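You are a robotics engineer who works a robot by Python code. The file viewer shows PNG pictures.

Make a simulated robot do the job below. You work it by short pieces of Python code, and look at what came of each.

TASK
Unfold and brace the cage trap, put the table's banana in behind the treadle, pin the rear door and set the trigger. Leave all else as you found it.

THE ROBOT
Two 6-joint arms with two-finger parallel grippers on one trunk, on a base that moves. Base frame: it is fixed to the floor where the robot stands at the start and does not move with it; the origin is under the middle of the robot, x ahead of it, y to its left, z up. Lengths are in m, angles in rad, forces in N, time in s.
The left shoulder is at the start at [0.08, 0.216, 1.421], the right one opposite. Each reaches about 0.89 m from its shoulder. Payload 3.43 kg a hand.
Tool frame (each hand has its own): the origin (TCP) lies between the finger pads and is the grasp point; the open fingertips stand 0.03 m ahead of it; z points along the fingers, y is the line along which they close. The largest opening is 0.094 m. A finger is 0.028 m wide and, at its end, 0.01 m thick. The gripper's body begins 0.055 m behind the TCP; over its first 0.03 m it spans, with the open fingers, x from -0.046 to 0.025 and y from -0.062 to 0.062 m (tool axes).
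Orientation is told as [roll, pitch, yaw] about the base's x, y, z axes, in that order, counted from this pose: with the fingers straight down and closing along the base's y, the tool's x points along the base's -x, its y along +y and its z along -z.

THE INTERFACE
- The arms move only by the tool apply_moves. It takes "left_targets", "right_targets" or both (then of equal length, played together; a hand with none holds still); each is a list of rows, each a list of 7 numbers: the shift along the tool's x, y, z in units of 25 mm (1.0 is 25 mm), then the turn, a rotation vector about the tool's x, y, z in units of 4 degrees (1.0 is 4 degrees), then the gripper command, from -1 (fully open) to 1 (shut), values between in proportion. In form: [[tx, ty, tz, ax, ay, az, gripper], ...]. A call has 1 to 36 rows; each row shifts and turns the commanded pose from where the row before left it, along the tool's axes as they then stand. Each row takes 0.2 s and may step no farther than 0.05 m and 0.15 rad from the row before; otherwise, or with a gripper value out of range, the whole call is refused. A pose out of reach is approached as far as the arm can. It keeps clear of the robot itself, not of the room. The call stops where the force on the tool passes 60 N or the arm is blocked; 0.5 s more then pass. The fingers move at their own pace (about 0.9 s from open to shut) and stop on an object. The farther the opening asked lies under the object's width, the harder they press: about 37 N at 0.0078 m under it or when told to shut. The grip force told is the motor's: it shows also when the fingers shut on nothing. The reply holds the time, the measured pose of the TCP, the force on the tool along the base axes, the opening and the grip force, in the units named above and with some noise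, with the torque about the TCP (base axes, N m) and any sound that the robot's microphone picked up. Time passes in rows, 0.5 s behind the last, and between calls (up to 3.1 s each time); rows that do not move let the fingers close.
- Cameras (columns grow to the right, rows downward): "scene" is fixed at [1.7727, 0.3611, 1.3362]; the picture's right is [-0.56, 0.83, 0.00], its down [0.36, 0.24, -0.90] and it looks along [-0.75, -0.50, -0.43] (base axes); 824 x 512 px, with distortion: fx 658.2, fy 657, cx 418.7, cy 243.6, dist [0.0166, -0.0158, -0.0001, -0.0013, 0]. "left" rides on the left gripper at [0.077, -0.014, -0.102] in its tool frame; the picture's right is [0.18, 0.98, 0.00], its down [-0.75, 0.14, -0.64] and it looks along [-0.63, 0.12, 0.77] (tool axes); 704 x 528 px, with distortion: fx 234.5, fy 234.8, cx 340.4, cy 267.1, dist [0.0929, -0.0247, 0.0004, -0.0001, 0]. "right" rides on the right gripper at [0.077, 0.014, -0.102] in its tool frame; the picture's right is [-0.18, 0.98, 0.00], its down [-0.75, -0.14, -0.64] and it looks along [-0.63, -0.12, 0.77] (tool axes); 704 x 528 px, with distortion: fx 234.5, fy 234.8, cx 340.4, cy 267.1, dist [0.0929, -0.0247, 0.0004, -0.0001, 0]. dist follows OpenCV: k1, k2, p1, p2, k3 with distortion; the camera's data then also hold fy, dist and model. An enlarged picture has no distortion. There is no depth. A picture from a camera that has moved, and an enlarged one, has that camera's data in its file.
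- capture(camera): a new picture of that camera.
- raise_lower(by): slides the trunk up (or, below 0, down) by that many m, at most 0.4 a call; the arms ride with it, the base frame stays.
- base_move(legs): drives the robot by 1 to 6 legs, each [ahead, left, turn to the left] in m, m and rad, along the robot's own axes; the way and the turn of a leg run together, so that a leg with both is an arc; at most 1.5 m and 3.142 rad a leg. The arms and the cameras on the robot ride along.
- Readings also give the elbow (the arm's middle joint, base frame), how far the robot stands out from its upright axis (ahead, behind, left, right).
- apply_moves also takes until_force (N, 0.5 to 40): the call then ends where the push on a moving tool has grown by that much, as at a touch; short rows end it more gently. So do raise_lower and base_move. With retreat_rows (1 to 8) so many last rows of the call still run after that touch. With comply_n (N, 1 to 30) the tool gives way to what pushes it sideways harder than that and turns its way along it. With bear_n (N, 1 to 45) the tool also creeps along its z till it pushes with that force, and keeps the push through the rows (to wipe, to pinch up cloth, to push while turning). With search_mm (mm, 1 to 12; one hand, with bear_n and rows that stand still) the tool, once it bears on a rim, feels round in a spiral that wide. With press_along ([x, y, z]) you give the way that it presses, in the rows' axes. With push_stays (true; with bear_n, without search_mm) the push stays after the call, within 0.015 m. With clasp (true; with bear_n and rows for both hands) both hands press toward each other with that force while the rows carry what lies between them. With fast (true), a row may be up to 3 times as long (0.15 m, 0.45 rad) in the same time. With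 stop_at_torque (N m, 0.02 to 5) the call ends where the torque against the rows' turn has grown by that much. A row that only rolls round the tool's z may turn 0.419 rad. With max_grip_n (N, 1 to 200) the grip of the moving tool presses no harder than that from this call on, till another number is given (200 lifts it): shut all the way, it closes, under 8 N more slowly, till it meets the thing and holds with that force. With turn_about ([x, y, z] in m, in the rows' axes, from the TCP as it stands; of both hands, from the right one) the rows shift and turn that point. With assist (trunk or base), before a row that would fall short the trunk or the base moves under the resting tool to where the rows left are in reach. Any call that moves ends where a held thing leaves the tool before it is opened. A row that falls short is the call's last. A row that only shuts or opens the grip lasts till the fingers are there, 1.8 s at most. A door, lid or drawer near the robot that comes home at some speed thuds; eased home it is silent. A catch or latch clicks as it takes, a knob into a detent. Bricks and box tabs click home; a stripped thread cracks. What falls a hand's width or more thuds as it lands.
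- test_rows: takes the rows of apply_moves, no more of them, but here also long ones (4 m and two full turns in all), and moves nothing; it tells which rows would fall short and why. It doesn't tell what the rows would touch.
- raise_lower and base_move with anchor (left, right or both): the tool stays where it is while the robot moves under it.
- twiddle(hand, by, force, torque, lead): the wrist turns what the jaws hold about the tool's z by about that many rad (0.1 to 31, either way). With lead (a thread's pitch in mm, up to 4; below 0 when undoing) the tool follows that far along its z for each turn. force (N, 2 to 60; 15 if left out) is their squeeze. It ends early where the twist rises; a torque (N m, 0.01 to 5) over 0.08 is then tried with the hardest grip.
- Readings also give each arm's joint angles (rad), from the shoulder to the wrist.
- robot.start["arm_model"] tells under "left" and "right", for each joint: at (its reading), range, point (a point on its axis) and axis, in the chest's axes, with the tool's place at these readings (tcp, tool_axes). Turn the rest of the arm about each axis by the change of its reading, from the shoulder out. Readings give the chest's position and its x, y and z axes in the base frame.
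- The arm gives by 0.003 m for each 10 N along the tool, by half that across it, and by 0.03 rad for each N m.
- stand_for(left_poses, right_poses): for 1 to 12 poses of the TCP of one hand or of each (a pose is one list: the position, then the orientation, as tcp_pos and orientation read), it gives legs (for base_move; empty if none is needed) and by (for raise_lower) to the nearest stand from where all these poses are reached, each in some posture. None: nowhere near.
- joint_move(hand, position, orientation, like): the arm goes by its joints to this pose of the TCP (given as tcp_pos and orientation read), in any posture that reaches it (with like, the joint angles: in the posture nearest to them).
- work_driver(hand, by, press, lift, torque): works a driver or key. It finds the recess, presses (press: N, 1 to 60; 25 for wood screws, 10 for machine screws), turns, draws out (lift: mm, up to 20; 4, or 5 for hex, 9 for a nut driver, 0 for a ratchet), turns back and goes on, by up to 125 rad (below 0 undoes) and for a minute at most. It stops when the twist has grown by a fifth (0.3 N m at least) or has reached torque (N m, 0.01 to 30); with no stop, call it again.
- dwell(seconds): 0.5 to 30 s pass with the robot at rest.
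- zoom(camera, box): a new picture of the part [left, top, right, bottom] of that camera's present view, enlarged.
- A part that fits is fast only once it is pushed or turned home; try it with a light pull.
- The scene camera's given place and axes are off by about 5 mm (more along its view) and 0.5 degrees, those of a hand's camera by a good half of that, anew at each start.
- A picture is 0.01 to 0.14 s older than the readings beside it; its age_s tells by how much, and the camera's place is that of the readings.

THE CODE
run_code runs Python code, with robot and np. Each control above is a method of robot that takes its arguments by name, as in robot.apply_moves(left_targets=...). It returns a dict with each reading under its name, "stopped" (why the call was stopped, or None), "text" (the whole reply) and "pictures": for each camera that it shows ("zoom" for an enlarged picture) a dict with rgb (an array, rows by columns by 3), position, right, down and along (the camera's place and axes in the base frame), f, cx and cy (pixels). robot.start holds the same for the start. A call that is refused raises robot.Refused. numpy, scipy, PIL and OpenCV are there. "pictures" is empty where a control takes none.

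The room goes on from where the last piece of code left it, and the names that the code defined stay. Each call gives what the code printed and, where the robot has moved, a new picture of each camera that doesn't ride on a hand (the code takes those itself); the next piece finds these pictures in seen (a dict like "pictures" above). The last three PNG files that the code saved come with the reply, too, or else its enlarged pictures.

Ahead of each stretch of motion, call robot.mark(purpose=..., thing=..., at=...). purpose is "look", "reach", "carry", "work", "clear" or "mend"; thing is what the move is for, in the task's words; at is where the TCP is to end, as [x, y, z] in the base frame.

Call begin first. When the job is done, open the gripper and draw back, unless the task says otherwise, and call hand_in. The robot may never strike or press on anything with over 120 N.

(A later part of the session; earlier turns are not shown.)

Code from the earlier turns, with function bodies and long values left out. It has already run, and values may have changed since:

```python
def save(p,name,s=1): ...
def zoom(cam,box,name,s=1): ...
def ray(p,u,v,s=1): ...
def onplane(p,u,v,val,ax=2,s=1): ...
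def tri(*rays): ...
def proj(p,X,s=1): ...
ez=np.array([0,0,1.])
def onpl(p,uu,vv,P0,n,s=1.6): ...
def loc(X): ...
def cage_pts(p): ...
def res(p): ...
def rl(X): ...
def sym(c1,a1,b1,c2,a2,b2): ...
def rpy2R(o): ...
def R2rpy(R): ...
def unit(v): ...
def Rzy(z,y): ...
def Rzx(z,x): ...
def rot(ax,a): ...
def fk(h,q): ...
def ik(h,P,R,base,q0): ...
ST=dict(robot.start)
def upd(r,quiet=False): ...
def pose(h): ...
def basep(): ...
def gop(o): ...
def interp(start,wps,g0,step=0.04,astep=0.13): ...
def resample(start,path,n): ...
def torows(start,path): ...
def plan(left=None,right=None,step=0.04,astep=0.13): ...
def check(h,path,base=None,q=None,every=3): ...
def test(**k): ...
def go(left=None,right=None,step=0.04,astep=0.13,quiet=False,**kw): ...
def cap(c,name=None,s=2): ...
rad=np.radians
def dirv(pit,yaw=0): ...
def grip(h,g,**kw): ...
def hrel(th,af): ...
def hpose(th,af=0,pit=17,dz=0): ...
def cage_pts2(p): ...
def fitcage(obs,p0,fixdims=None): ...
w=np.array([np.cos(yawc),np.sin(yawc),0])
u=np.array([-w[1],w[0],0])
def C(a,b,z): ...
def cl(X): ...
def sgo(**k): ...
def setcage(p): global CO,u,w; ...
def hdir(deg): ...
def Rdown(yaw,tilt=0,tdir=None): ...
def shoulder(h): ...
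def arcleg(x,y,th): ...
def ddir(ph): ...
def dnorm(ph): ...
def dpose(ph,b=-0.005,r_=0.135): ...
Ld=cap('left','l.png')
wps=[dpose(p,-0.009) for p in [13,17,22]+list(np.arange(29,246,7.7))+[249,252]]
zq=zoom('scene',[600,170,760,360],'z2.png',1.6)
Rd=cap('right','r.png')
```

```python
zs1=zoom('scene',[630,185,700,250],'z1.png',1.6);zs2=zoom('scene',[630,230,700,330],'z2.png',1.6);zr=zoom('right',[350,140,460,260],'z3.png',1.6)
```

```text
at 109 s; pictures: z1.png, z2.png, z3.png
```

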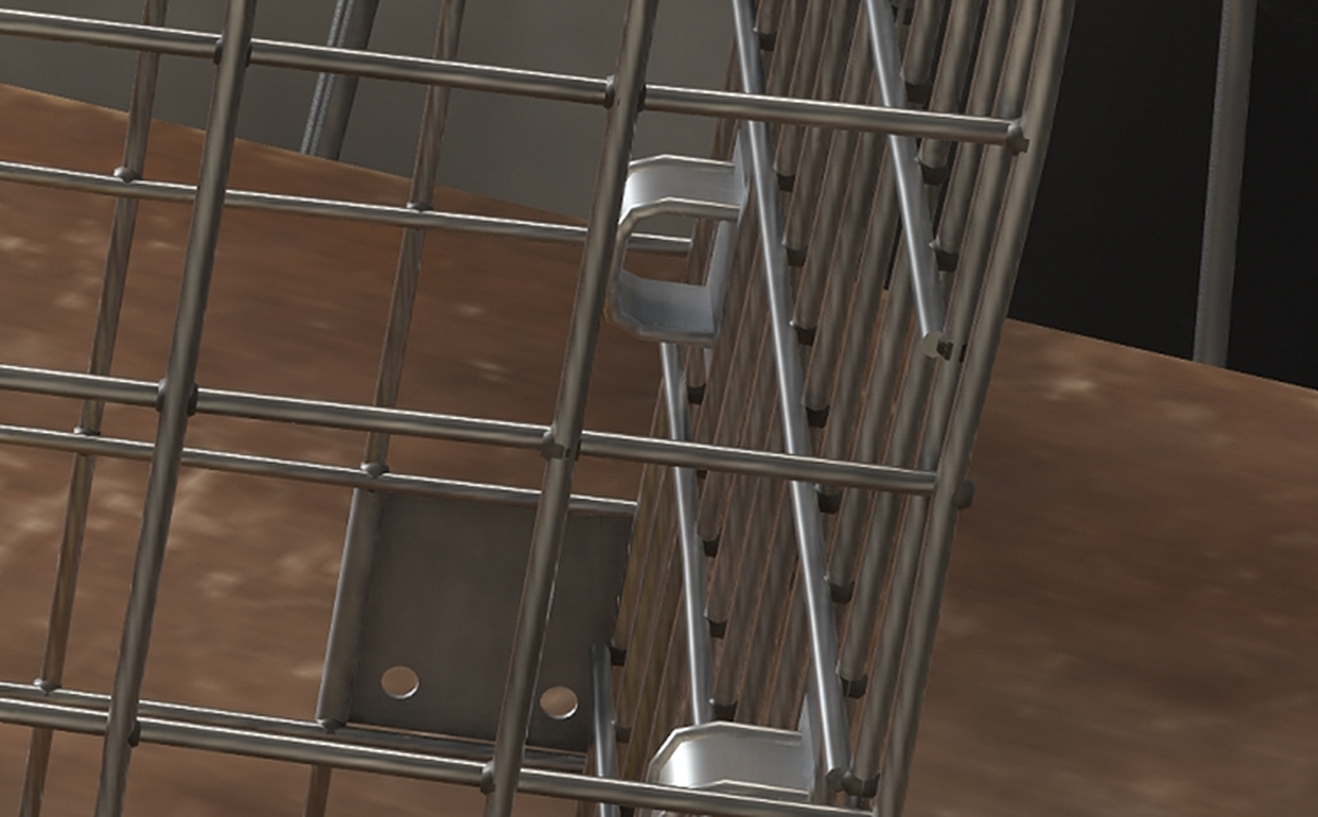

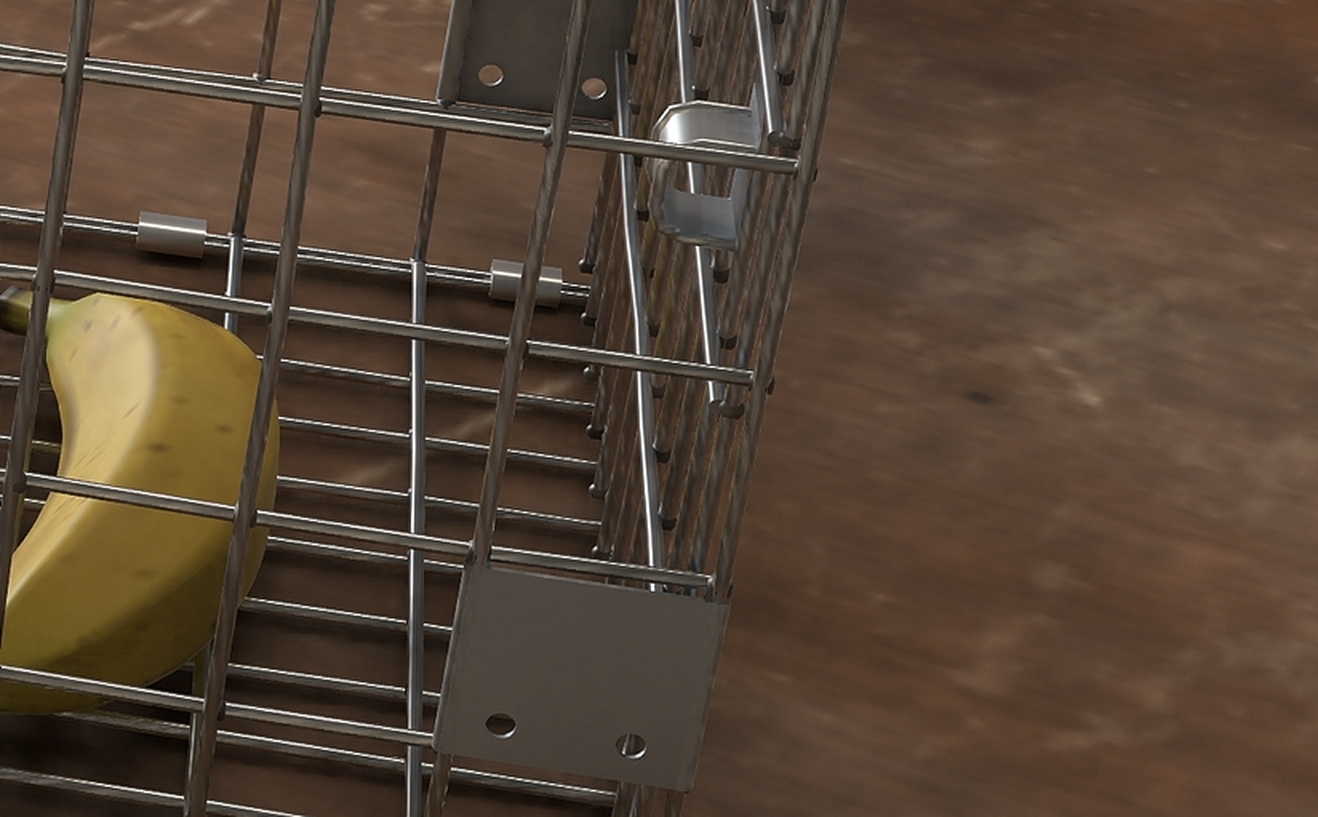

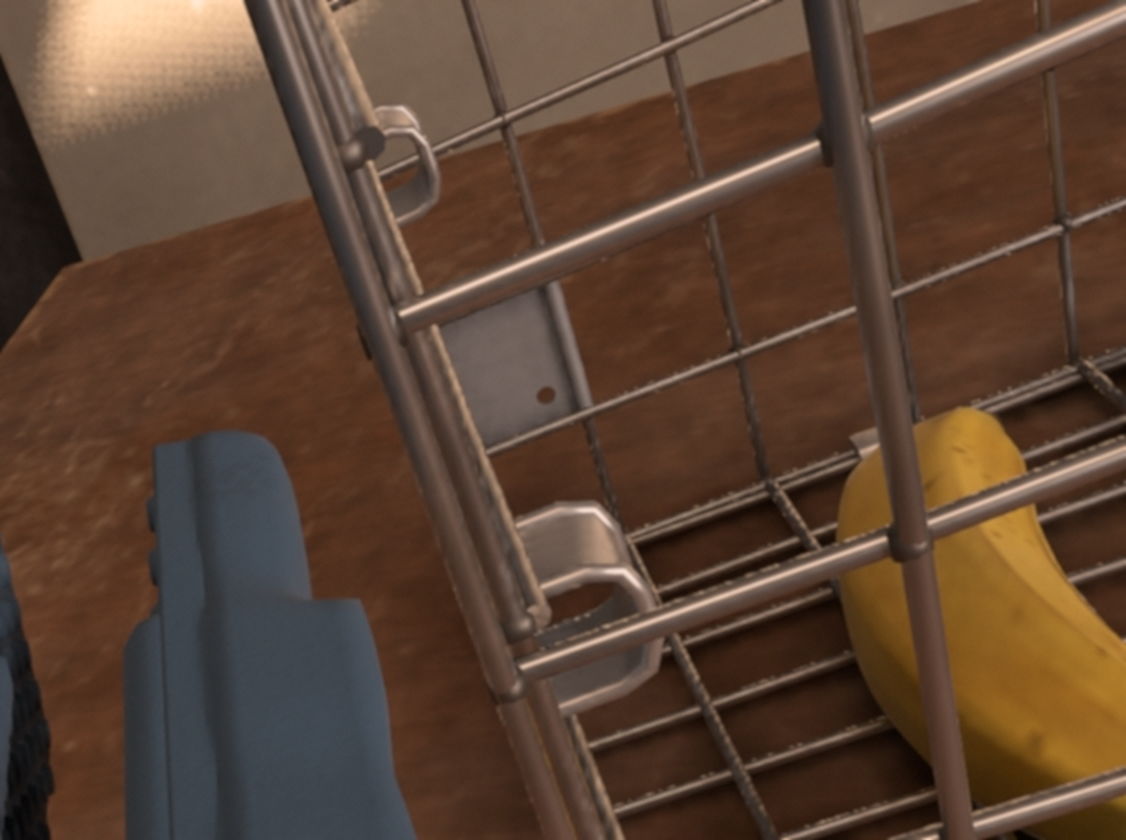

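```python
for b0_ in (0.034,0.037):
  print(b0_)
  for n,(c,a,b,bb) in dict(n_top=(zs1,690,158,b0_),n_top2=(zs1,690,205,0.089-b0_),n_bot2=(zs1,680,337,0.089-b0_),n_botin=(zs1,680,283,b0_),n_side=(zs1,617,270,0.089-b0_),n_base=(zs1,727,275,0.089-b0_),
      f_top=(zs2,715,104,0.2677-0.089+b0_),f_top2=(zs2,715,143,0.2677-b0_),f_bot2=(zs2,705,243,0.2677-b0_),f_botin=(zs2,705,194,0.2677-0.089+b0_),f_side=(zs2,652,190,0.2677-b0_),f_base=(zs2,745,200,0.2677-b0_)).items(): print(' ',n,cl(onpl(c,a,b,C(0,bb,0),w)))
for n,(c,a,b,bb) in dict(hole=(zs1,559,702,-0.002),holeL=(zs1,541,702,-0.002),holeR=(zs1,578,702,-0.002),fhole=(zs2,631,746,0.2697),w3=(zs1,680,244,0.002),w2=(zs1,630,508,0.002),fw3=(zs2,745,376,0.2657),fw4=(zs2,790,164,0.2657)).items(): print(n,cl(onpl(c,a,b,C(0,bb,0),w)))
s1,s2,k1,k2,c1,c2=[onplane(Ld,a,b,0.8015,s=2) for a,b in ((544,420),(550,598),(733,452),(681,608),(565,404),(715,430))]
dd=unit(s2-s1+k2-k1);nn=np.cross(ez,dd);print(np.degrees(np.arctan2(dd[1],dd[0])),s1@nn,s2@nn,k1@nn,k2@nn,c1@dd,c2@dd,np.array([0.8254,0.332,0])@nn,np.array([0.8108,0.4188,0])@nn)
```

```text
0.034
  n_top [0.7587 0.034  0.9393]
  n_top2 [0.7578 0.055  0.9408]
  n_bot2 [0.7593 0.055  0.9228]
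  n_botin [0.7602 0.034  0.922 ]
  n_side [0.7504 0.055  0.931 ]
  n_base [0.7636 0.055  0.9319]
  f_top [0.7583 0.2127 0.9397]
  f_top2 [0.7571 0.2337 0.942 ]
  f_bot2 [0.7585 0.2337 0.9234]
  f_botin [0.7594 0.2127 0.9227]
  f_side [0.7487 0.2337 0.932 ]
  f_base [0.7634 0.2337 0.9323]
0.037
  n_top [0.7584 0.037  0.9404]
  n_top2 [0.758  0.052  0.9397]
  n_bot2 [0.7596 0.052  0.9216]
  n_botin [0.7599 0.037  0.9232]
  n_side [0.7507 0.052  0.9298]
  n_base [0.7639 0.052  0.9307]
  f_top [0.758  0.2157 0.9411]
  f_top2 [0.7575 0.2307 0.9406]
  f_bot2 [0.7588 0.2307 0.922 ]
  f_botin [0.759  0.2157 0.9241]
  f_side [0.749  0.2307 0.9306]
  f_base [0.7638 0.2307 0.9309]
hole [ 0.7575 -0.002   0.8447]
holeL [ 0.7551 -0.002   0.8444]
holeR [ 0.7599 -0.002   0.8451]
fhole [0.7575 0.2697 0.8455]
w3 [0.7623 0.002  0.9152]
w2 [0.7618 0.002  0.8764]
fw3 [0.7647 0.2657 0.9156]
fw4 [0.7653 0.2657 0.9544]
-9.057317962870425 0.45816839396941333 0.4580312909466266 0.5427319433299503 0.542869046352737 0.44373362780556613 0.4434773564496058 0.45779690494415515 0.5412162583651918
at 109 s; pictures: none, as the robot has not moved
```

```python
pyaw=-9.1;dd=hdir(pyaw);nn=hdir(pyaw+90)
lat=np.mean([p@nn for p in (s1,s2,k1,k2)]);s0=np.mean([c1@dd,c2@dd])
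PG=(s0+0.10)*dd+lat*nn+0.83*ez;print(PG)
HL=(np.array([0.605,0.355,0.922]),Rdown(35))
corner=HL[0]-0.10*hdir(35)+0.0423*hdir(125)-0.0285*ez
RHO=Rzy(hdir(25),-ez);PHO=corner-0.006*hdir(35)-0.003*hdir(125)
robot.mark(purpose='reach',thing='pin',at=[float(v) for v in PG])
k=dict(left=[(PG+[-0.01,0,0.035],Rdown(pyaw),-1),(PG+0.012*ez,Rdown(pyaw))],right=[([0.53,0.19,0.95],rot(w,-rad(35))@RHO,gop(0.035)),(PHO-0.07*hdir(25),RHO)])
ps=plan(**k);q=check('right',ps['right'],every=3);check('left',ps['left']+[HL+(0,)],every=20);check('right',[(PHO,RHO,0)],q=q)
r=sgo(**k)
Ld=cap('left','l.png')
```

```text
[0.6156 0.4086 0.83  ]
right 0 [0.614 0.16  0.98 ] q [-0.62  0.18  0.    1.46 -1.33 -0.32 -1.47] err 0.000 elb [ 0.16 -0.09  1.  ] wr [0.42 0.1  0.98]
right 3 [0.564 0.178 0.962] q [-0.7   0.08  0.    1.55 -1.23 -0.36 -1.2 ] err 0.000 elb [ 0.13 -0.1   0.99] wr [0.37 0.1  0.97]
right 6 [0.51  0.211 0.939] q [-0.83  0.04  0.    1.53 -1.42 -0.42 -0.63] err 0.000 elb [ 0.11 -0.11  0.99] wr [0.32 0.13 0.95]
right 9 [0.452 0.275 0.905] q [-1.05  0.11  0.    1.31 -1.76 -0.63  0.12] err 0.000 elb [ 0.11 -0.08  0.99] wr [0.27 0.19 0.91]
right 10 [0.432 0.297 0.894] q [-1.12  0.15  0.    1.2  -1.83 -0.72  0.33] err 0.000 elb [ 0.12 -0.06  1.  ] wr [0.25 0.21 0.89]
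left 0 [0.504 0.437 0.883] q [ 0.36  0.24  0.    1.7   0.06 -1.83 -0.5 ] err 0.000 elb [0.19 0.33 1.01] wr [0.48 0.44 1.09]
left 11 [0.605 0.355 0.922] q [ 0.13  0.55  0.    1.35 -0.   -1.9   0.48] err 0.000 elb [0.29 0.31 1.06] wr [0.61 0.36 1.13]
right 0 [0.496 0.326 0.894] q [-1.02  0.34  0.    0.93 -1.98 -0.65  0.5 ] err 0.000 elb [ 0.16 -0.01  1.02] wr [0.31 0.24 0.89]
NOT MOVED: right hand would fall short: row 10, 11 (row 10: the arm would meet the robot's body; short by 0.025 m and 0.105 rad; no clear posture reaches the last pose from here; it does with the base 0.0 m ahead and 0.1 to the left; it does with the tool turned by [-0.157, 0.332, 0.367] rad about the base axes; with assist the robot looks for a place from which the rows are in reach)
Traceback (most recent call last):
  File "code51", line 11, in <module>
    r=sgo(**k)
  File "code28", line 5, in sgo
    if 'every row is in reach' not in t: print('NOT MOVED:',t);raise RuntimeError('reach')
                                                               ^^^^^^^^^^^^^^^^^^^^^^^^^^^
RuntimeError: reach
at 109 s; pictures: scene
```

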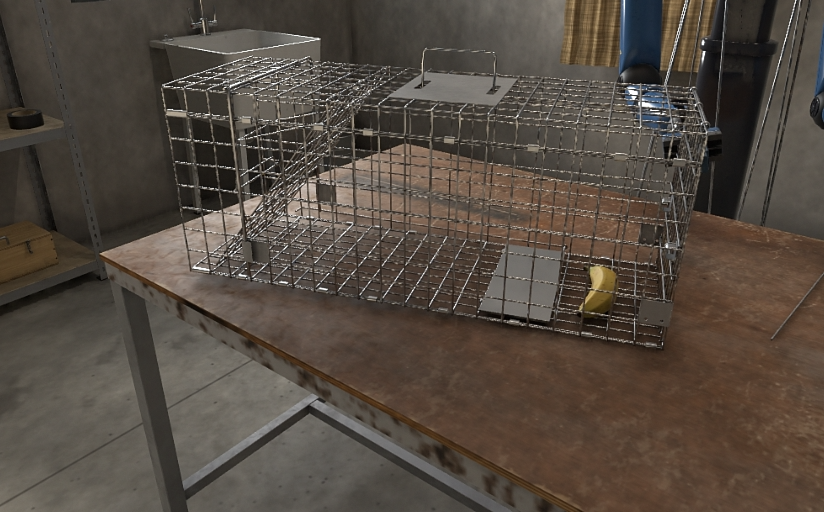

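```python
hy=45
HL=(np.array([0.61,0.285,0.922]),Rdown(hy))
corner=HL[0]-0.10*hdir(hy)+0.0423*hdir(hy+90)-0.0285*ez
RHO=Rzy(hdir(hy-10),-ez);PHO=corner-0.006*hdir(hy)-0.003*hdir(hy+90)
RV=Rzy(dirv(10),u)
test(right=[(PHO-0.07*RHO[:,2],RHO),(PHO,RHO),(C(0.757,-0.35,0.93),RV),(C(0.757,-0.04,0.93),RV)],step=0.05,astep=0.15)
k=dict(left=[(PG+[-0.01,0,0.035],Rdown(pyaw),-1),(PG+0.012*ez,Rdown(pyaw))],right=[(PHO-0.07*RHO[:,2],RHO,gop(0.035))])
ps=plan(**k);q=check('right',ps['right'],every=3);check('left',ps['left']+[HL+(0,)],every=20);check('right',[(PHO,RHO,0),(C(0.757,-0.35,0.93),RV,0),(C(0.757,-0.04,0.93),RV,0)],q=q,every=1)
test(**k)
```

```text
30 every row is in reach
right 0 [0.614 0.158 0.978] q [-0.61  0.17  0.    1.46 -1.34 -0.3  -1.46] err 0.000 elb [ 0.16 -0.09  1.  ] wr [0.42 0.09 0.98]
right 3 [0.565 0.17  0.953] q [-0.66  0.07  0.    1.53 -1.29 -0.27 -1.13] err 0.000 elb [ 0.13 -0.11  0.99] wr [0.38 0.09 0.96]
right 6 [0.516 0.182 0.927] q [-0.72 -0.02  0.    1.55 -1.53 -0.23 -0.52] err 0.000 elb [ 0.1  -0.13  0.99] wr [0.34 0.08 0.94]
right 9 [0.466 0.194 0.902] q [-0.8  -0.09  0.    1.52 -2.08 -0.25  0.4 ] err 0.000 elb [ 0.08 -0.14  0.99] wr [0.3  0.08 0.91]
right 10 [0.45  0.198 0.894] q [-0.83 -0.11  0.    1.5  -2.24 -0.28  0.69] err 0.000 elb [ 0.08 -0.15  0.99] wr [0.28 0.08 0.89]
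left 0 [0.504 0.437 0.883] q [ 0.36  0.24  0.    1.7   0.06 -1.83 -0.5 ] err 0.000 elb [0.19 0.33 1.01] wr [0.48 0.44 1.09]
left 11 [0.61  0.285 0.922] q [-0.    0.55  0.    1.34 -0.   -1.89  0.79] err 0.000 elb [0.3  0.29 1.06] wr [0.61 0.29 1.13]
right 0 [0.507 0.238 0.894] q [-0.79  0.09  0.    1.28 -2.4  -0.27  0.85] err 0.000 elb [ 0.13 -0.1   0.99] wr [0.34 0.12 0.89]
right 1 [0.353 0.027 0.93 ] q [-0.94 -0.6   0.    2.08 -1.4  -0.64  1.48] err 0.000 elb [-0.03 -0.28  1.03] wr [ 0.16 -0.03  0.97]
right 2 [0.649 0.118 0.93 ] q [-0.49  0.21  0.    1.35 -0.85 -0.26  0.87] err 0.000 elb [ 0.18 -0.09  1.  ] wr [0.46 0.06 0.97]
11 every row is in reach
at 109 s; pictures: scene
```

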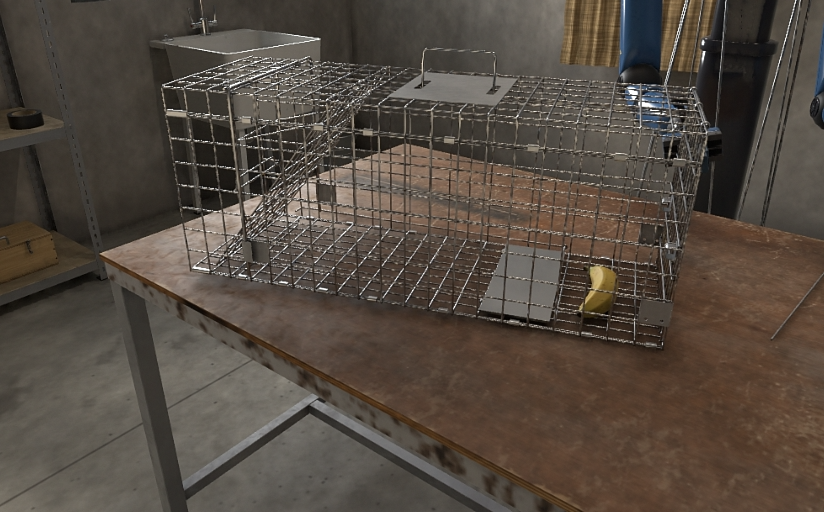

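```python
r=sgo(**k)
Ld=cap('left','l.png')
Pl,Rl=pose('left');print(proj(Ld,[Pl+Rl@[0,-0.0423,0.0405],Pl+Rl@[0,0.0423,0.0405],Pl+Rl@[0.09,-0.0423,0.0405],Pl+Rl@[0.09,0.0423,0.0405],Pl+Rl@[0.014,-0.047,0.03],Pl+Rl@[0.014,0.047,0.03]],2))
```

```text
stopped: None | base [-0.0022, 0.0713, 0.0] chest z 1.3504
  left [0.6149, 0.4085, 0.8403] [-0.001, 0.002, -0.162] F [-0.2, 0.5, -0.1] T [0.01, 0.0, 0.0] open 0.0938 0.1 q [0.22, 0.595, 0.0, 1.011, 0.0, -1.607, -0.384] elb [0.3056, 0.3397, 1.0725]
  right [0.4525, 0.1981, 0.8932] [-1.571, 0.0, 2.186] F [-0.2, 0.4, -0.7] T [0.0, 0.08, 0.0] open 0.0348 0.1 q [-0.824, -0.101, 0.0, 1.491, -2.267, -0.278, 0.717] elb [0.0785, -0.1457, 0.9865]
  >> left joints allow a turn about the tool's z of: [2.618, -3.316]
  >> right joints allow a turn about the tool's z of: [2.269, -3.665]
[[555.7753 418.828 ]
 [802.7811 460.7347]
 [556.2475 -11.0148]
 [955.6468  98.9488]
 [532.0314 387.7908]
 [839.9902 442.0868]]
at 112 s; pictures: scene, l.png
```

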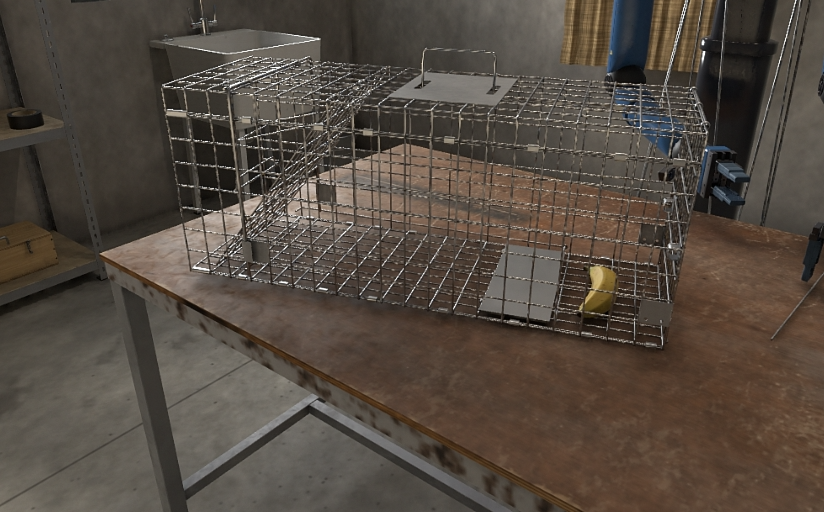

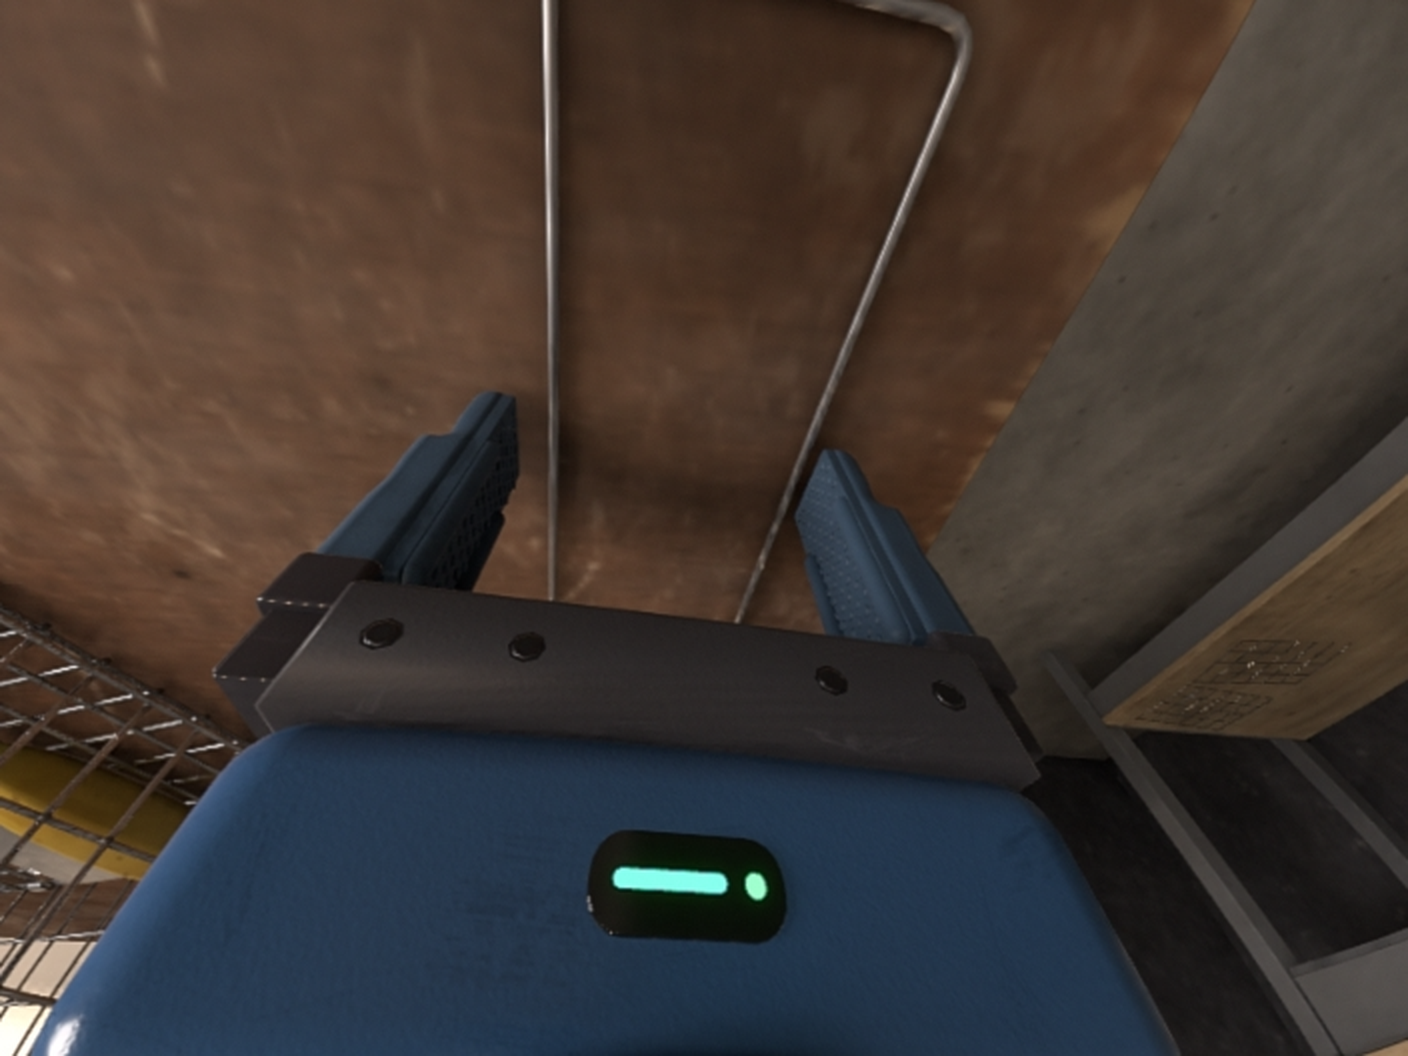

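```python
def toolcam(p,h):
    P,R=pose(h);q=dict(p);q['position']=R.T@(np.array(p['position'])-P)
    for k_ in('right','down','along'): q[k_]=R.T@np.array(p[k_])
    return q
TL=toolcam(Ld,'left');Rd=cap('right');TR=toolcam(Rd,'right');print(TL['position'],TR['position'])
for n,T_,prs in (('L',TL,[((381,633),(948,695),0.02),((527,647),(831,680),0.02),((357,582),(971,654),0.02),((515,397),(825,450),0.013),((519,476),(797,516),-0.013)]),
                 ('R',TR,[((348,702),(969,634),0.02),((477,686),(811,649),0.02),((332,658),(1003,577),0.02),((514,441),(838,385),0.013),((545,510),(834,464),-0.013)])):
    for a,b,x in prs:
        A_=onplane(T_,*a,x,0,2);B_=onplane(T_,*b,x,0,2);print(n,A_,B_,'mid',(A_+B_)/2)
zc1=zoom('left',[220,170,450,290],'z1.png',1.6)
```

```text
[ 0.0766 -0.0153 -0.1021] [ 0.0776  0.0136 -0.1009]
L [ 0.02   -0.0443 -0.062 ] [ 0.02    0.0361 -0.0618] mid [ 0.02   -0.0041 -0.0619]
L [ 0.02   -0.0261 -0.062 ] [ 0.02    0.0179 -0.0618] mid [ 0.02   -0.0041 -0.0619]
L [ 0.02   -0.051  -0.0539] [ 0.02    0.0441 -0.0533] mid [ 0.02   -0.0034 -0.0536]
L [ 0.013  -0.0503  0.0244] [0.013  0.0413 0.0251] mid [ 0.013  -0.0045  0.0248]
L [-0.013  -0.0502  0.024 ] [-0.013   0.042   0.0256] mid [-0.013  -0.0041  0.0248]
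R [ 0.02   -0.0497 -0.0592] [ 0.02    0.0416 -0.0598] mid [ 0.02   -0.004  -0.0595]
R [ 0.02   -0.029  -0.0595] [ 0.02    0.0213 -0.0598] mid [ 0.02   -0.0038 -0.0596]
R [ 0.02   -0.0581 -0.05  ] [ 0.02    0.0502 -0.0506] mid [ 0.02   -0.004  -0.0503]
R [ 0.013  -0.0543  0.0381] [0.013  0.0489 0.0371] mid [ 0.013  -0.0027  0.0376]
R [-0.013  -0.0532  0.0345] [-0.013   0.0479  0.0348] mid [-0.013  -0.0026  0.0346]
at 112 s; pictures: z1.png
```

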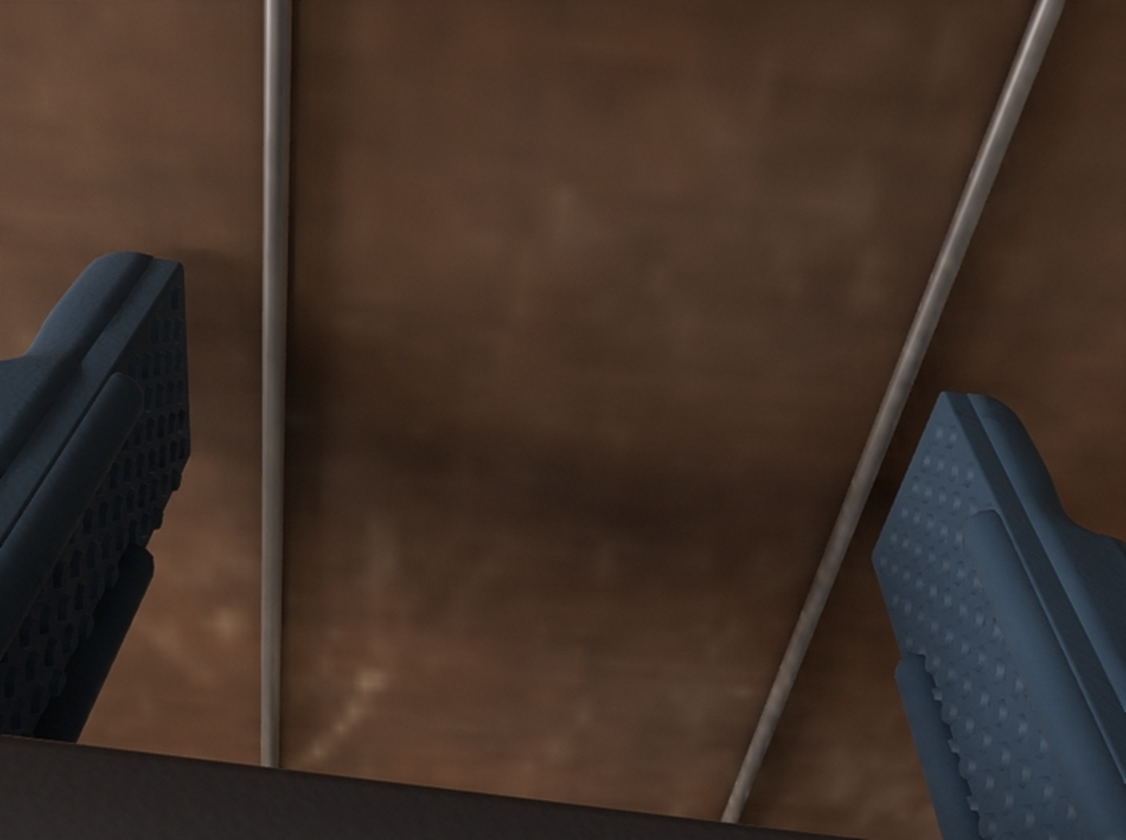

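```python
CORR={}
for h,T_,c in (('left',TL,[0.002,0.0026,0.0004]),('right',TR,[-0.0044,0.0015,0.0046])): CORR[h]=[np.dot(c,T_[k_]) for k_ in('right','down','along')]
def fix(p,h):
    if h in CORR and not p.get('fixed'):
        p['position']=np.array(p['position'])+sum(c*np.array(p[k_]) for c,k_ in zip(CORR[h],('right','down','along')));p['fixed']=True
    return p
def cap(c,name=None,s=2):
    p=fix(robot.capture(camera=c)['pictures'][c],c)
    if name: save(p,name,s)
    return p
def zoom(cam,box,name=None,s=1.6):
    z=fix(robot.zoom(camera=cam,box=box)['pictures']['zoom'],cam)
    if name: save(z,name,s)
    return z
TL['position']=np.array([0.079,-0.0114,-0.1016]);TR['position']=np.array([0.0726,0.0155,-0.0974])
pts=[onplane(TL,a,b,0.0395,2,2) for a,b in ((553,419),(803,460),(550,10),(951,99))];print(pts)
dy=(pts[0][1]+pts[1][1])/2;print(dy)
Pl,Rl=pose('left');Pt=Pl+dy*Rl[:,1]
r=sgo(left=[([Pt[0],Pt[1],0.837],Rl,-1,0.005),([Pt[0],Pt[1],0.827],Rl,-1,0.002)],until_force=2.5)
Ld=cap('left','l.png')
```

```text
[array([ 0.003 , -0.039 ,  0.0395]), array([0.0035, 0.0456, 0.0395]), array([ 0.0894, -0.0393,  0.0395]), array([0.0921, 0.0446, 0.0395])]
0.003298635426298279
stopped: stopped in row 6 (left hand): the force on the tool changed by as much as was asked; the commanded pose now lies on the row's line, as far along as the tool got | base [-0.0022, 0.0713, 0.0] chest z 1.3504
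  left [0.6183, 0.4105, 0.8304] [-0.001, 0.001, -0.162] F [-0.2, 0.2, 1.2] T [0.06, -0.06, 0.01] open 0.0938 0.1 q [0.225, 0.611, 0.0, 0.951, 0.0, -1.562, -0.389] elb [0.3051, 0.3396, 1.0737]
  right [0.4525, 0.198, 0.8937] [-1.573, 0.0, 2.186] F [0.3, 0.3, 0.7] T [0.0, 0.01, -0.03] open 0.0348 0.1 q [-0.824, -0.101, 0.0, 1.492, -2.267, -0.278, 0.716] elb [0.0785, -0.1457, 0.9865]
  >> left joints allow a turn about the tool's z of: [2.618, -3.316]
  >> stopped in row 6 (left hand): the force on the tool changed by as much as was asked; the commanded pose now lies on the row's line, as far along as the tool got
at 114 s; pictures: scene, l.png
```

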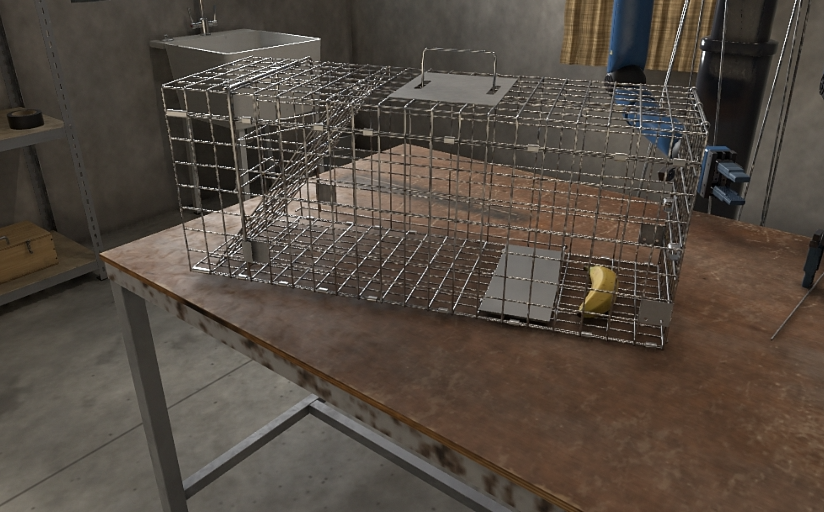

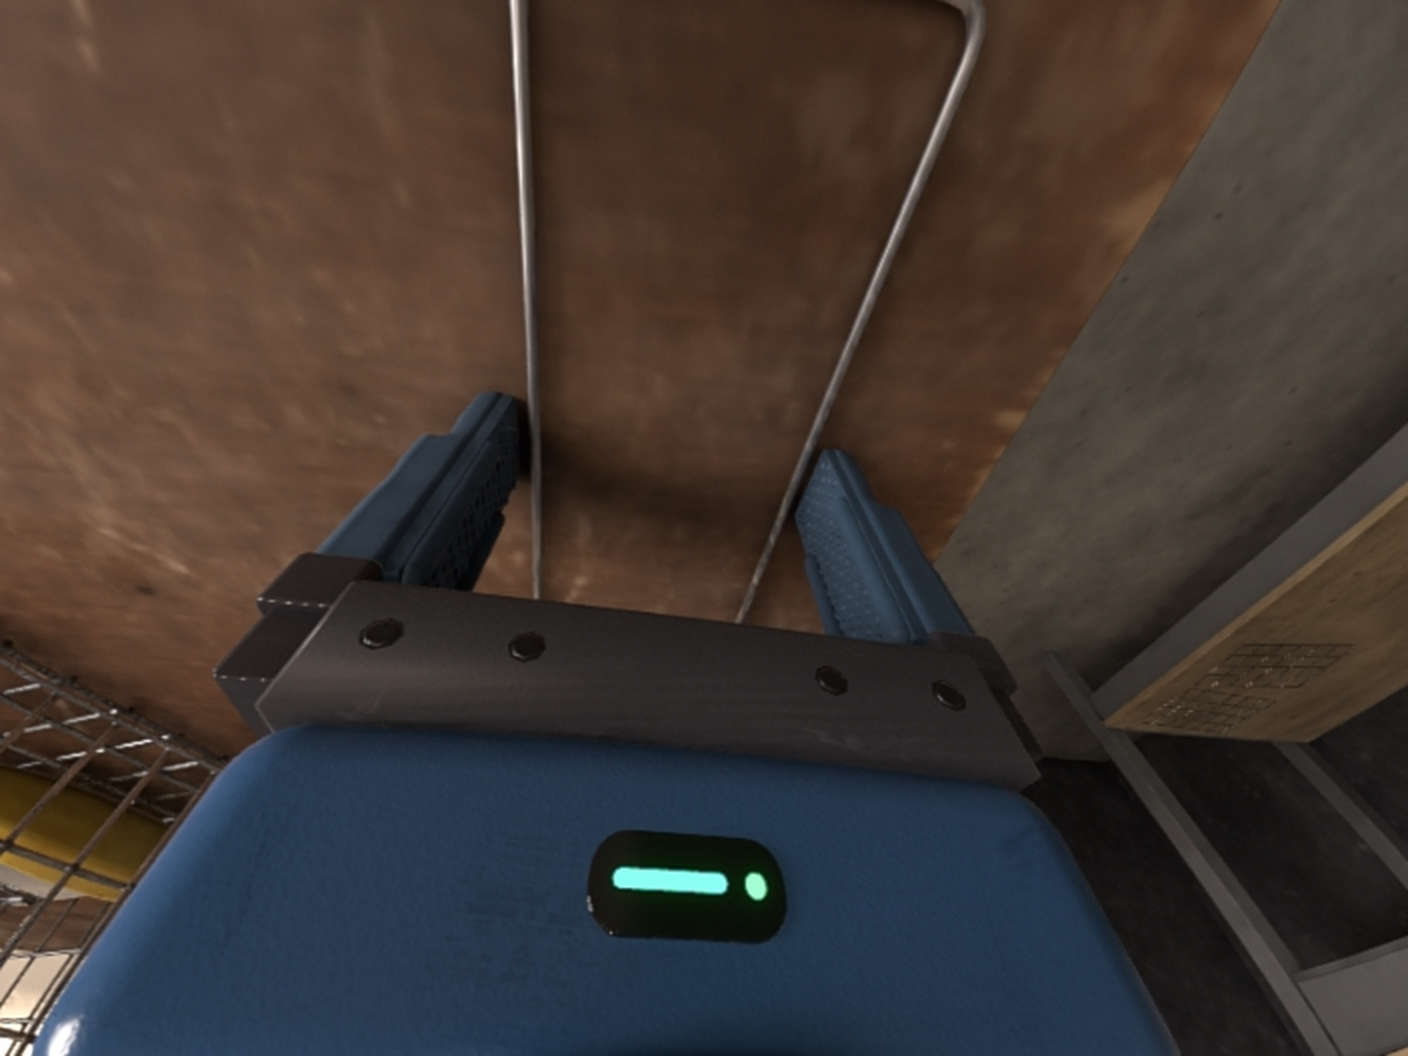

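```python
r=grip('left',1.,max_grip_n=15)
if ST['left_opening']>0.08:
    robot.mark(purpose='carry',thing='pin (hand it to the right hand)',at=[float(v) for v in HL[0]])
    Pl,Rl=pose('left')
    r=sgo(left=[(Pl+0.008*ez,Rl),(Pl+0.025*ez,Rl),HL],astep=0.1)
Ld=cap('left','l.png');Rd=cap('right','r.png');zq=zoom('scene',[670,130,824,300],'z1.png')
```

```text
stopped: None | base [-0.0022, 0.0713, 0.0] chest z 1.3504
  left [0.6177, 0.4106, 0.8303] [0.0, 0.0, -0.161] F [-1.9, -0.6, 1.2] T [0.05, -0.01, 0.01] open 0.0871 13.2 q [0.223, 0.607, 0.0, 0.956, 0.0, -1.564, -0.387] elb [0.3092, 0.3385, 1.0758]
  right [0.4526, 0.198, 0.8937] [-1.571, 0.0, 2.186] F [0.9, 0.8, 0.2] T [0.01, 0.06, 0.03] open 0.0348 0.0 q [-0.824, -0.101, 0.0, 1.492, -2.267, -0.278, 0.716] elb [0.0785, -0.1457, 0.9865]
  >> left_mean force: [-0.23, -0.31, 0.84]
  >> right_mean force: [-0.1, 0.08, 0.22]
  >> left joints allow a turn about the tool's z of: [2.618, -3.316]
stopped: None | base [-0.0022, 0.0713, 0.0] chest z 1.3504
  left [0.6072, 0.284, 0.9236] [0.002, -0.005, 0.787] F [0.2, -0.1, -0.7] T [-0.01, 0.03, 0.03] open 0.087 13.1 q [-0.007, 0.543, 0.0, 1.358, -0.003, -1.901, 0.792] elb [0.2929, 0.2845, 1.0618]
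  right [0.4526, 0.1978, 0.8937] [-1.573, 0.0, 2.186] F [0.1, 0.7, -0.2] T [0.02, 0.0, 0.02] open 0.0348 0.1 q [-0.824, -0.101, 0.0, 1.492, -2.267, -0.278, 0.716] elb [0.0785, -0.1457, 0.9865]
  >> left joints allow a turn about the tool's z of: [3.665, -2.094]
at 118 s; pictures: scene, l.png, r.png, z1.png
```

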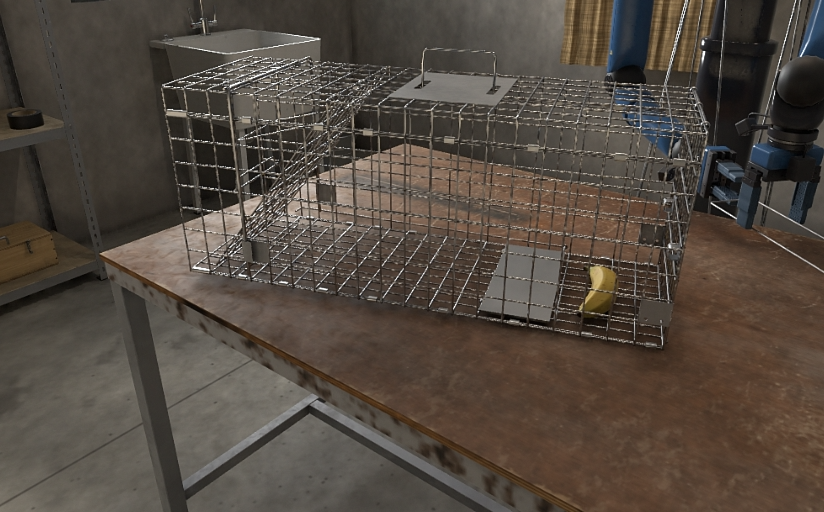

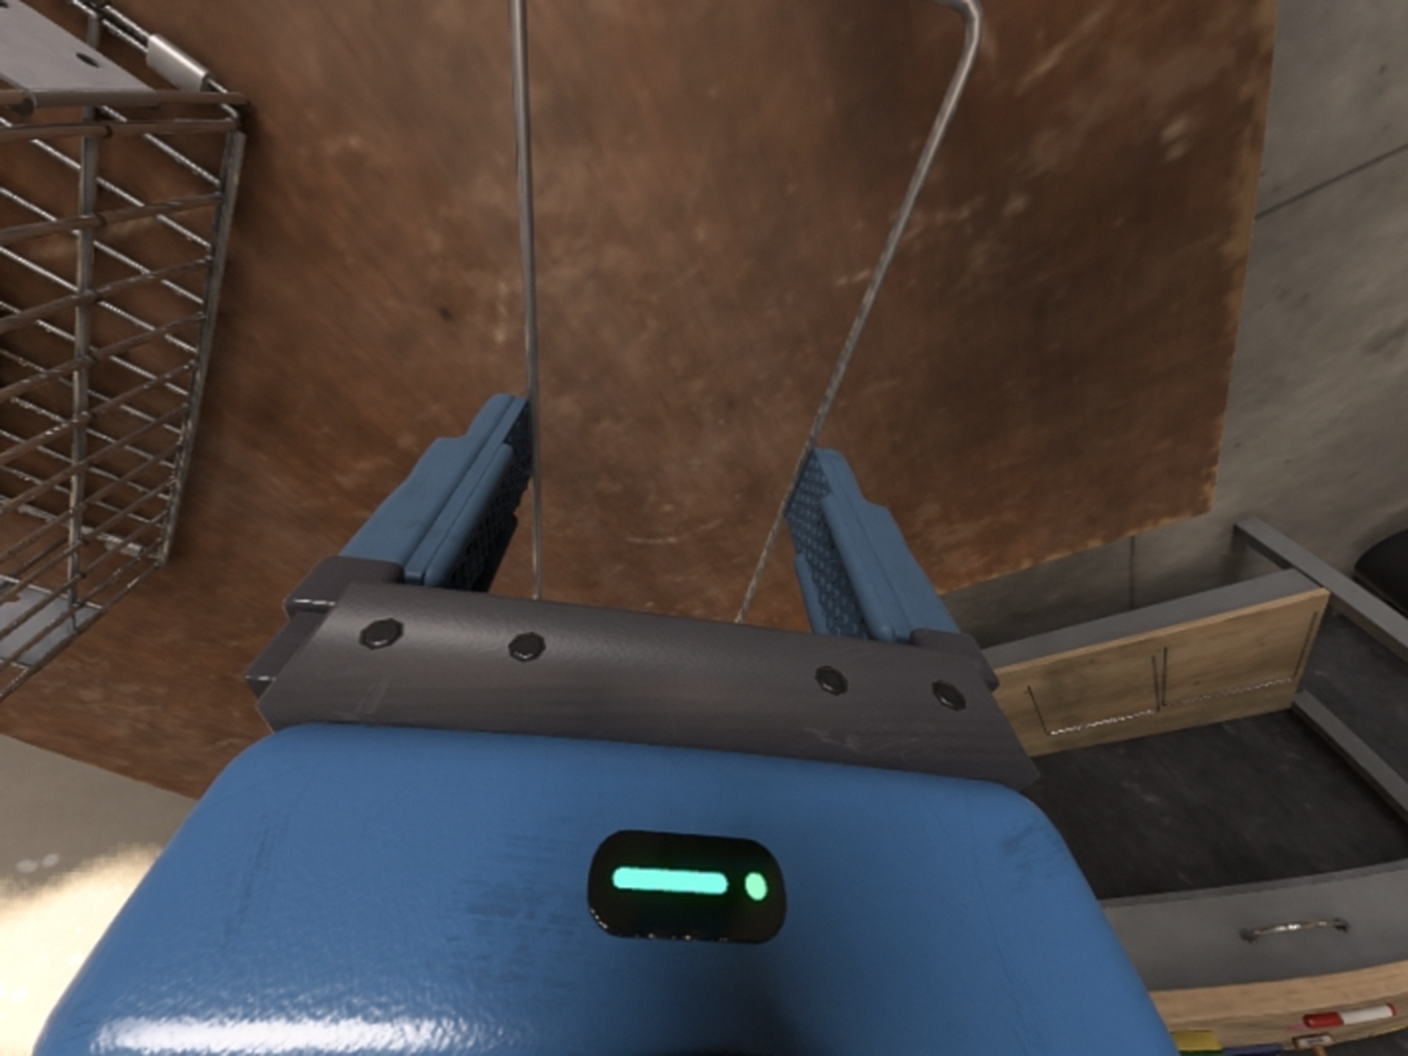

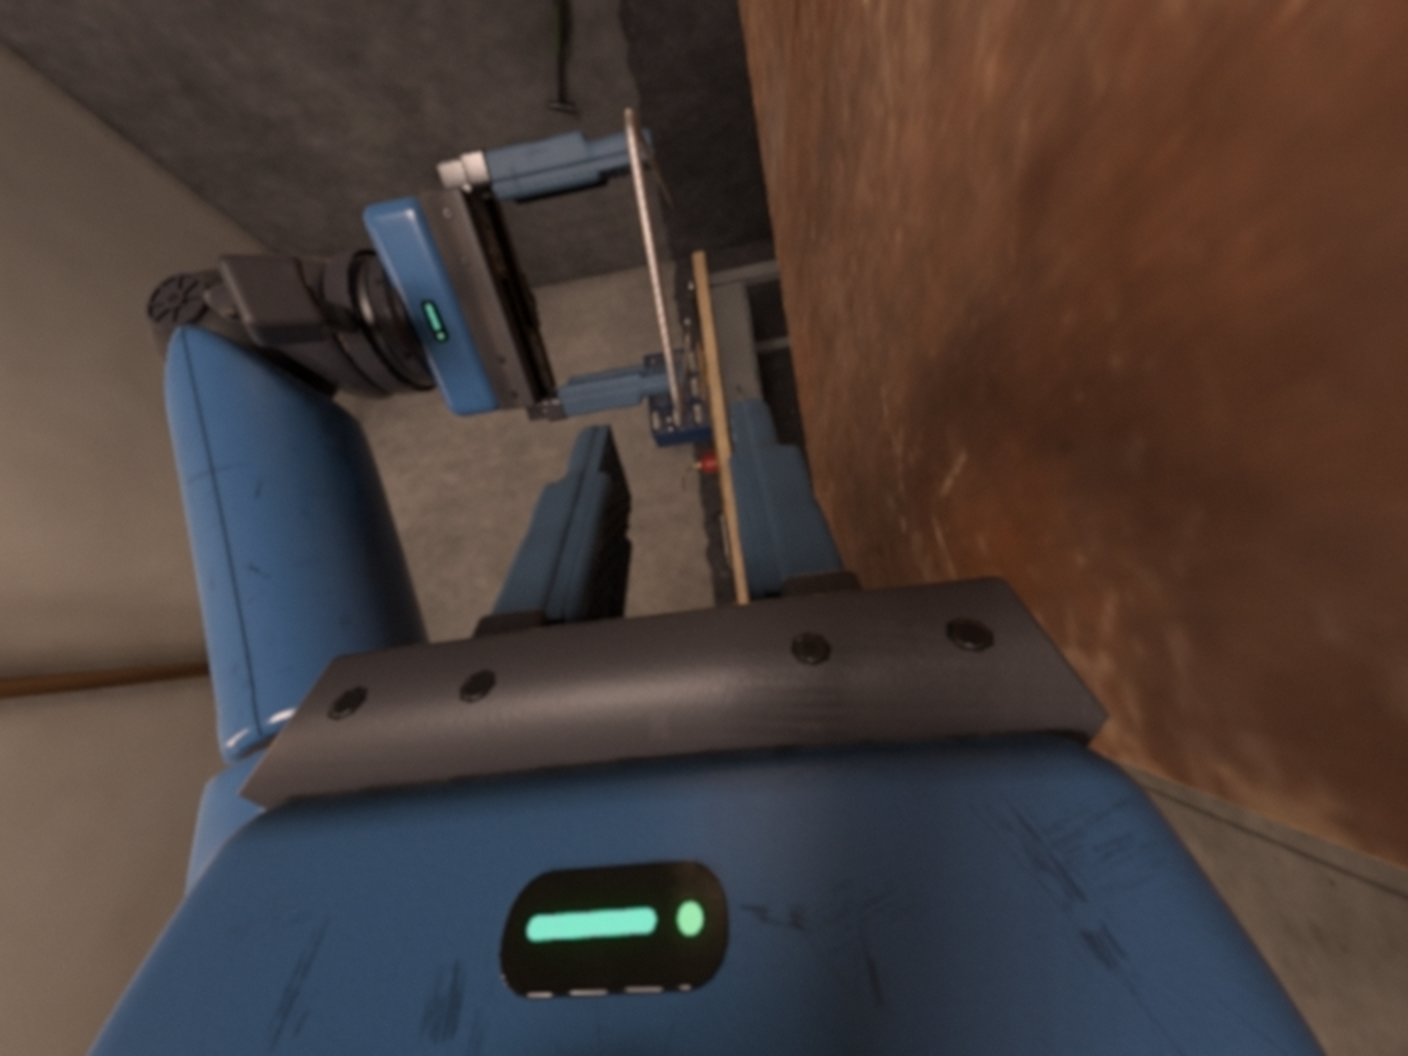

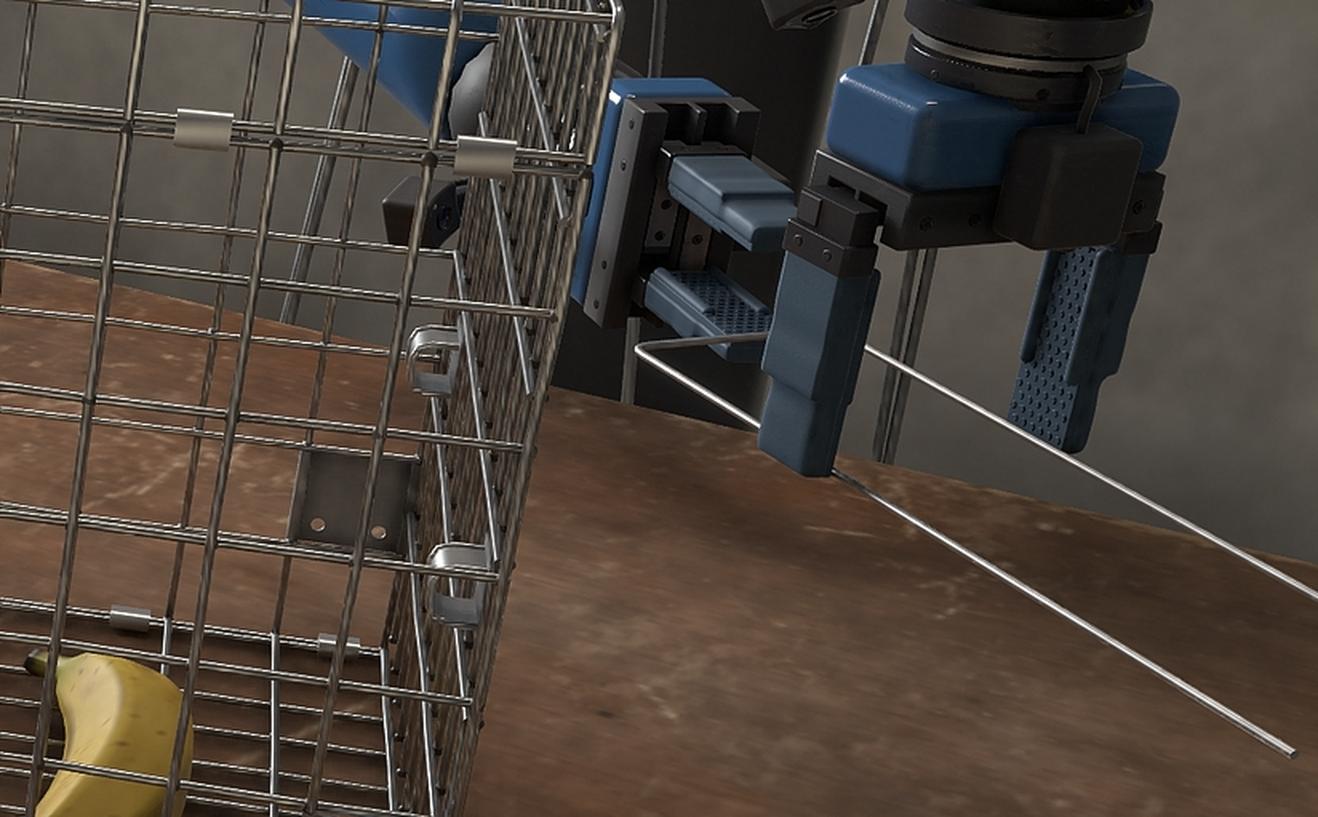

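```python
Pl,Rl=pose('left')
ct=onplane(TL,982,2,0.0285,2,2);corner=Pl+Rl@ct;print(ct,corner,tri(ray(Ld,975,8,2),ray(Rd,677,424,2)))
PHO=corner-0.005*hdir(hy)-0.003*hdir(hy+90)
robot.mark(purpose='reach',thing='pin (take it by its bend)',at=[float(v) for v in PHO])
r=sgo(right=[(PHO,RHO,gop(0.022),0.018)])
Rd=cap('right','r.png');Ld=cap('left','l.png')
```

```text
[0.1034 0.0387 0.0285] [0.5069 0.2382 0.8947] (array([0.5054, 0.2394, 0.894 ]), [0.0033, 0.0033])
stopped: None | base [-0.0022, 0.0713, 0.0] chest z 1.3504
  left [0.6081, 0.2842, 0.9229] [0.002, -0.002, 0.786] F [0.0, -0.3, -0.7] T [0.02, 0.04, 0.0] open 0.087 12.6 q [-0.007, 0.543, 0.0, 1.358, -0.003, -1.901, 0.789] elb [0.2929, 0.2845, 1.0618]
  right [0.506, 0.2335, 0.8942] [-1.573, 0.0, 2.186] F [0.0, 1.0, 0.5] T [0.01, 0.0, 0.0] open 0.0217 0.1 q [-0.782, 0.077, 0.0, 1.3, -2.423, -0.258, 0.867] elb [0.123, -0.0994, 0.99]
  >> right joints allow a turn about the tool's z of: [2.094, -3.84]
at 119 s; pictures: scene, r.png, l.png
```

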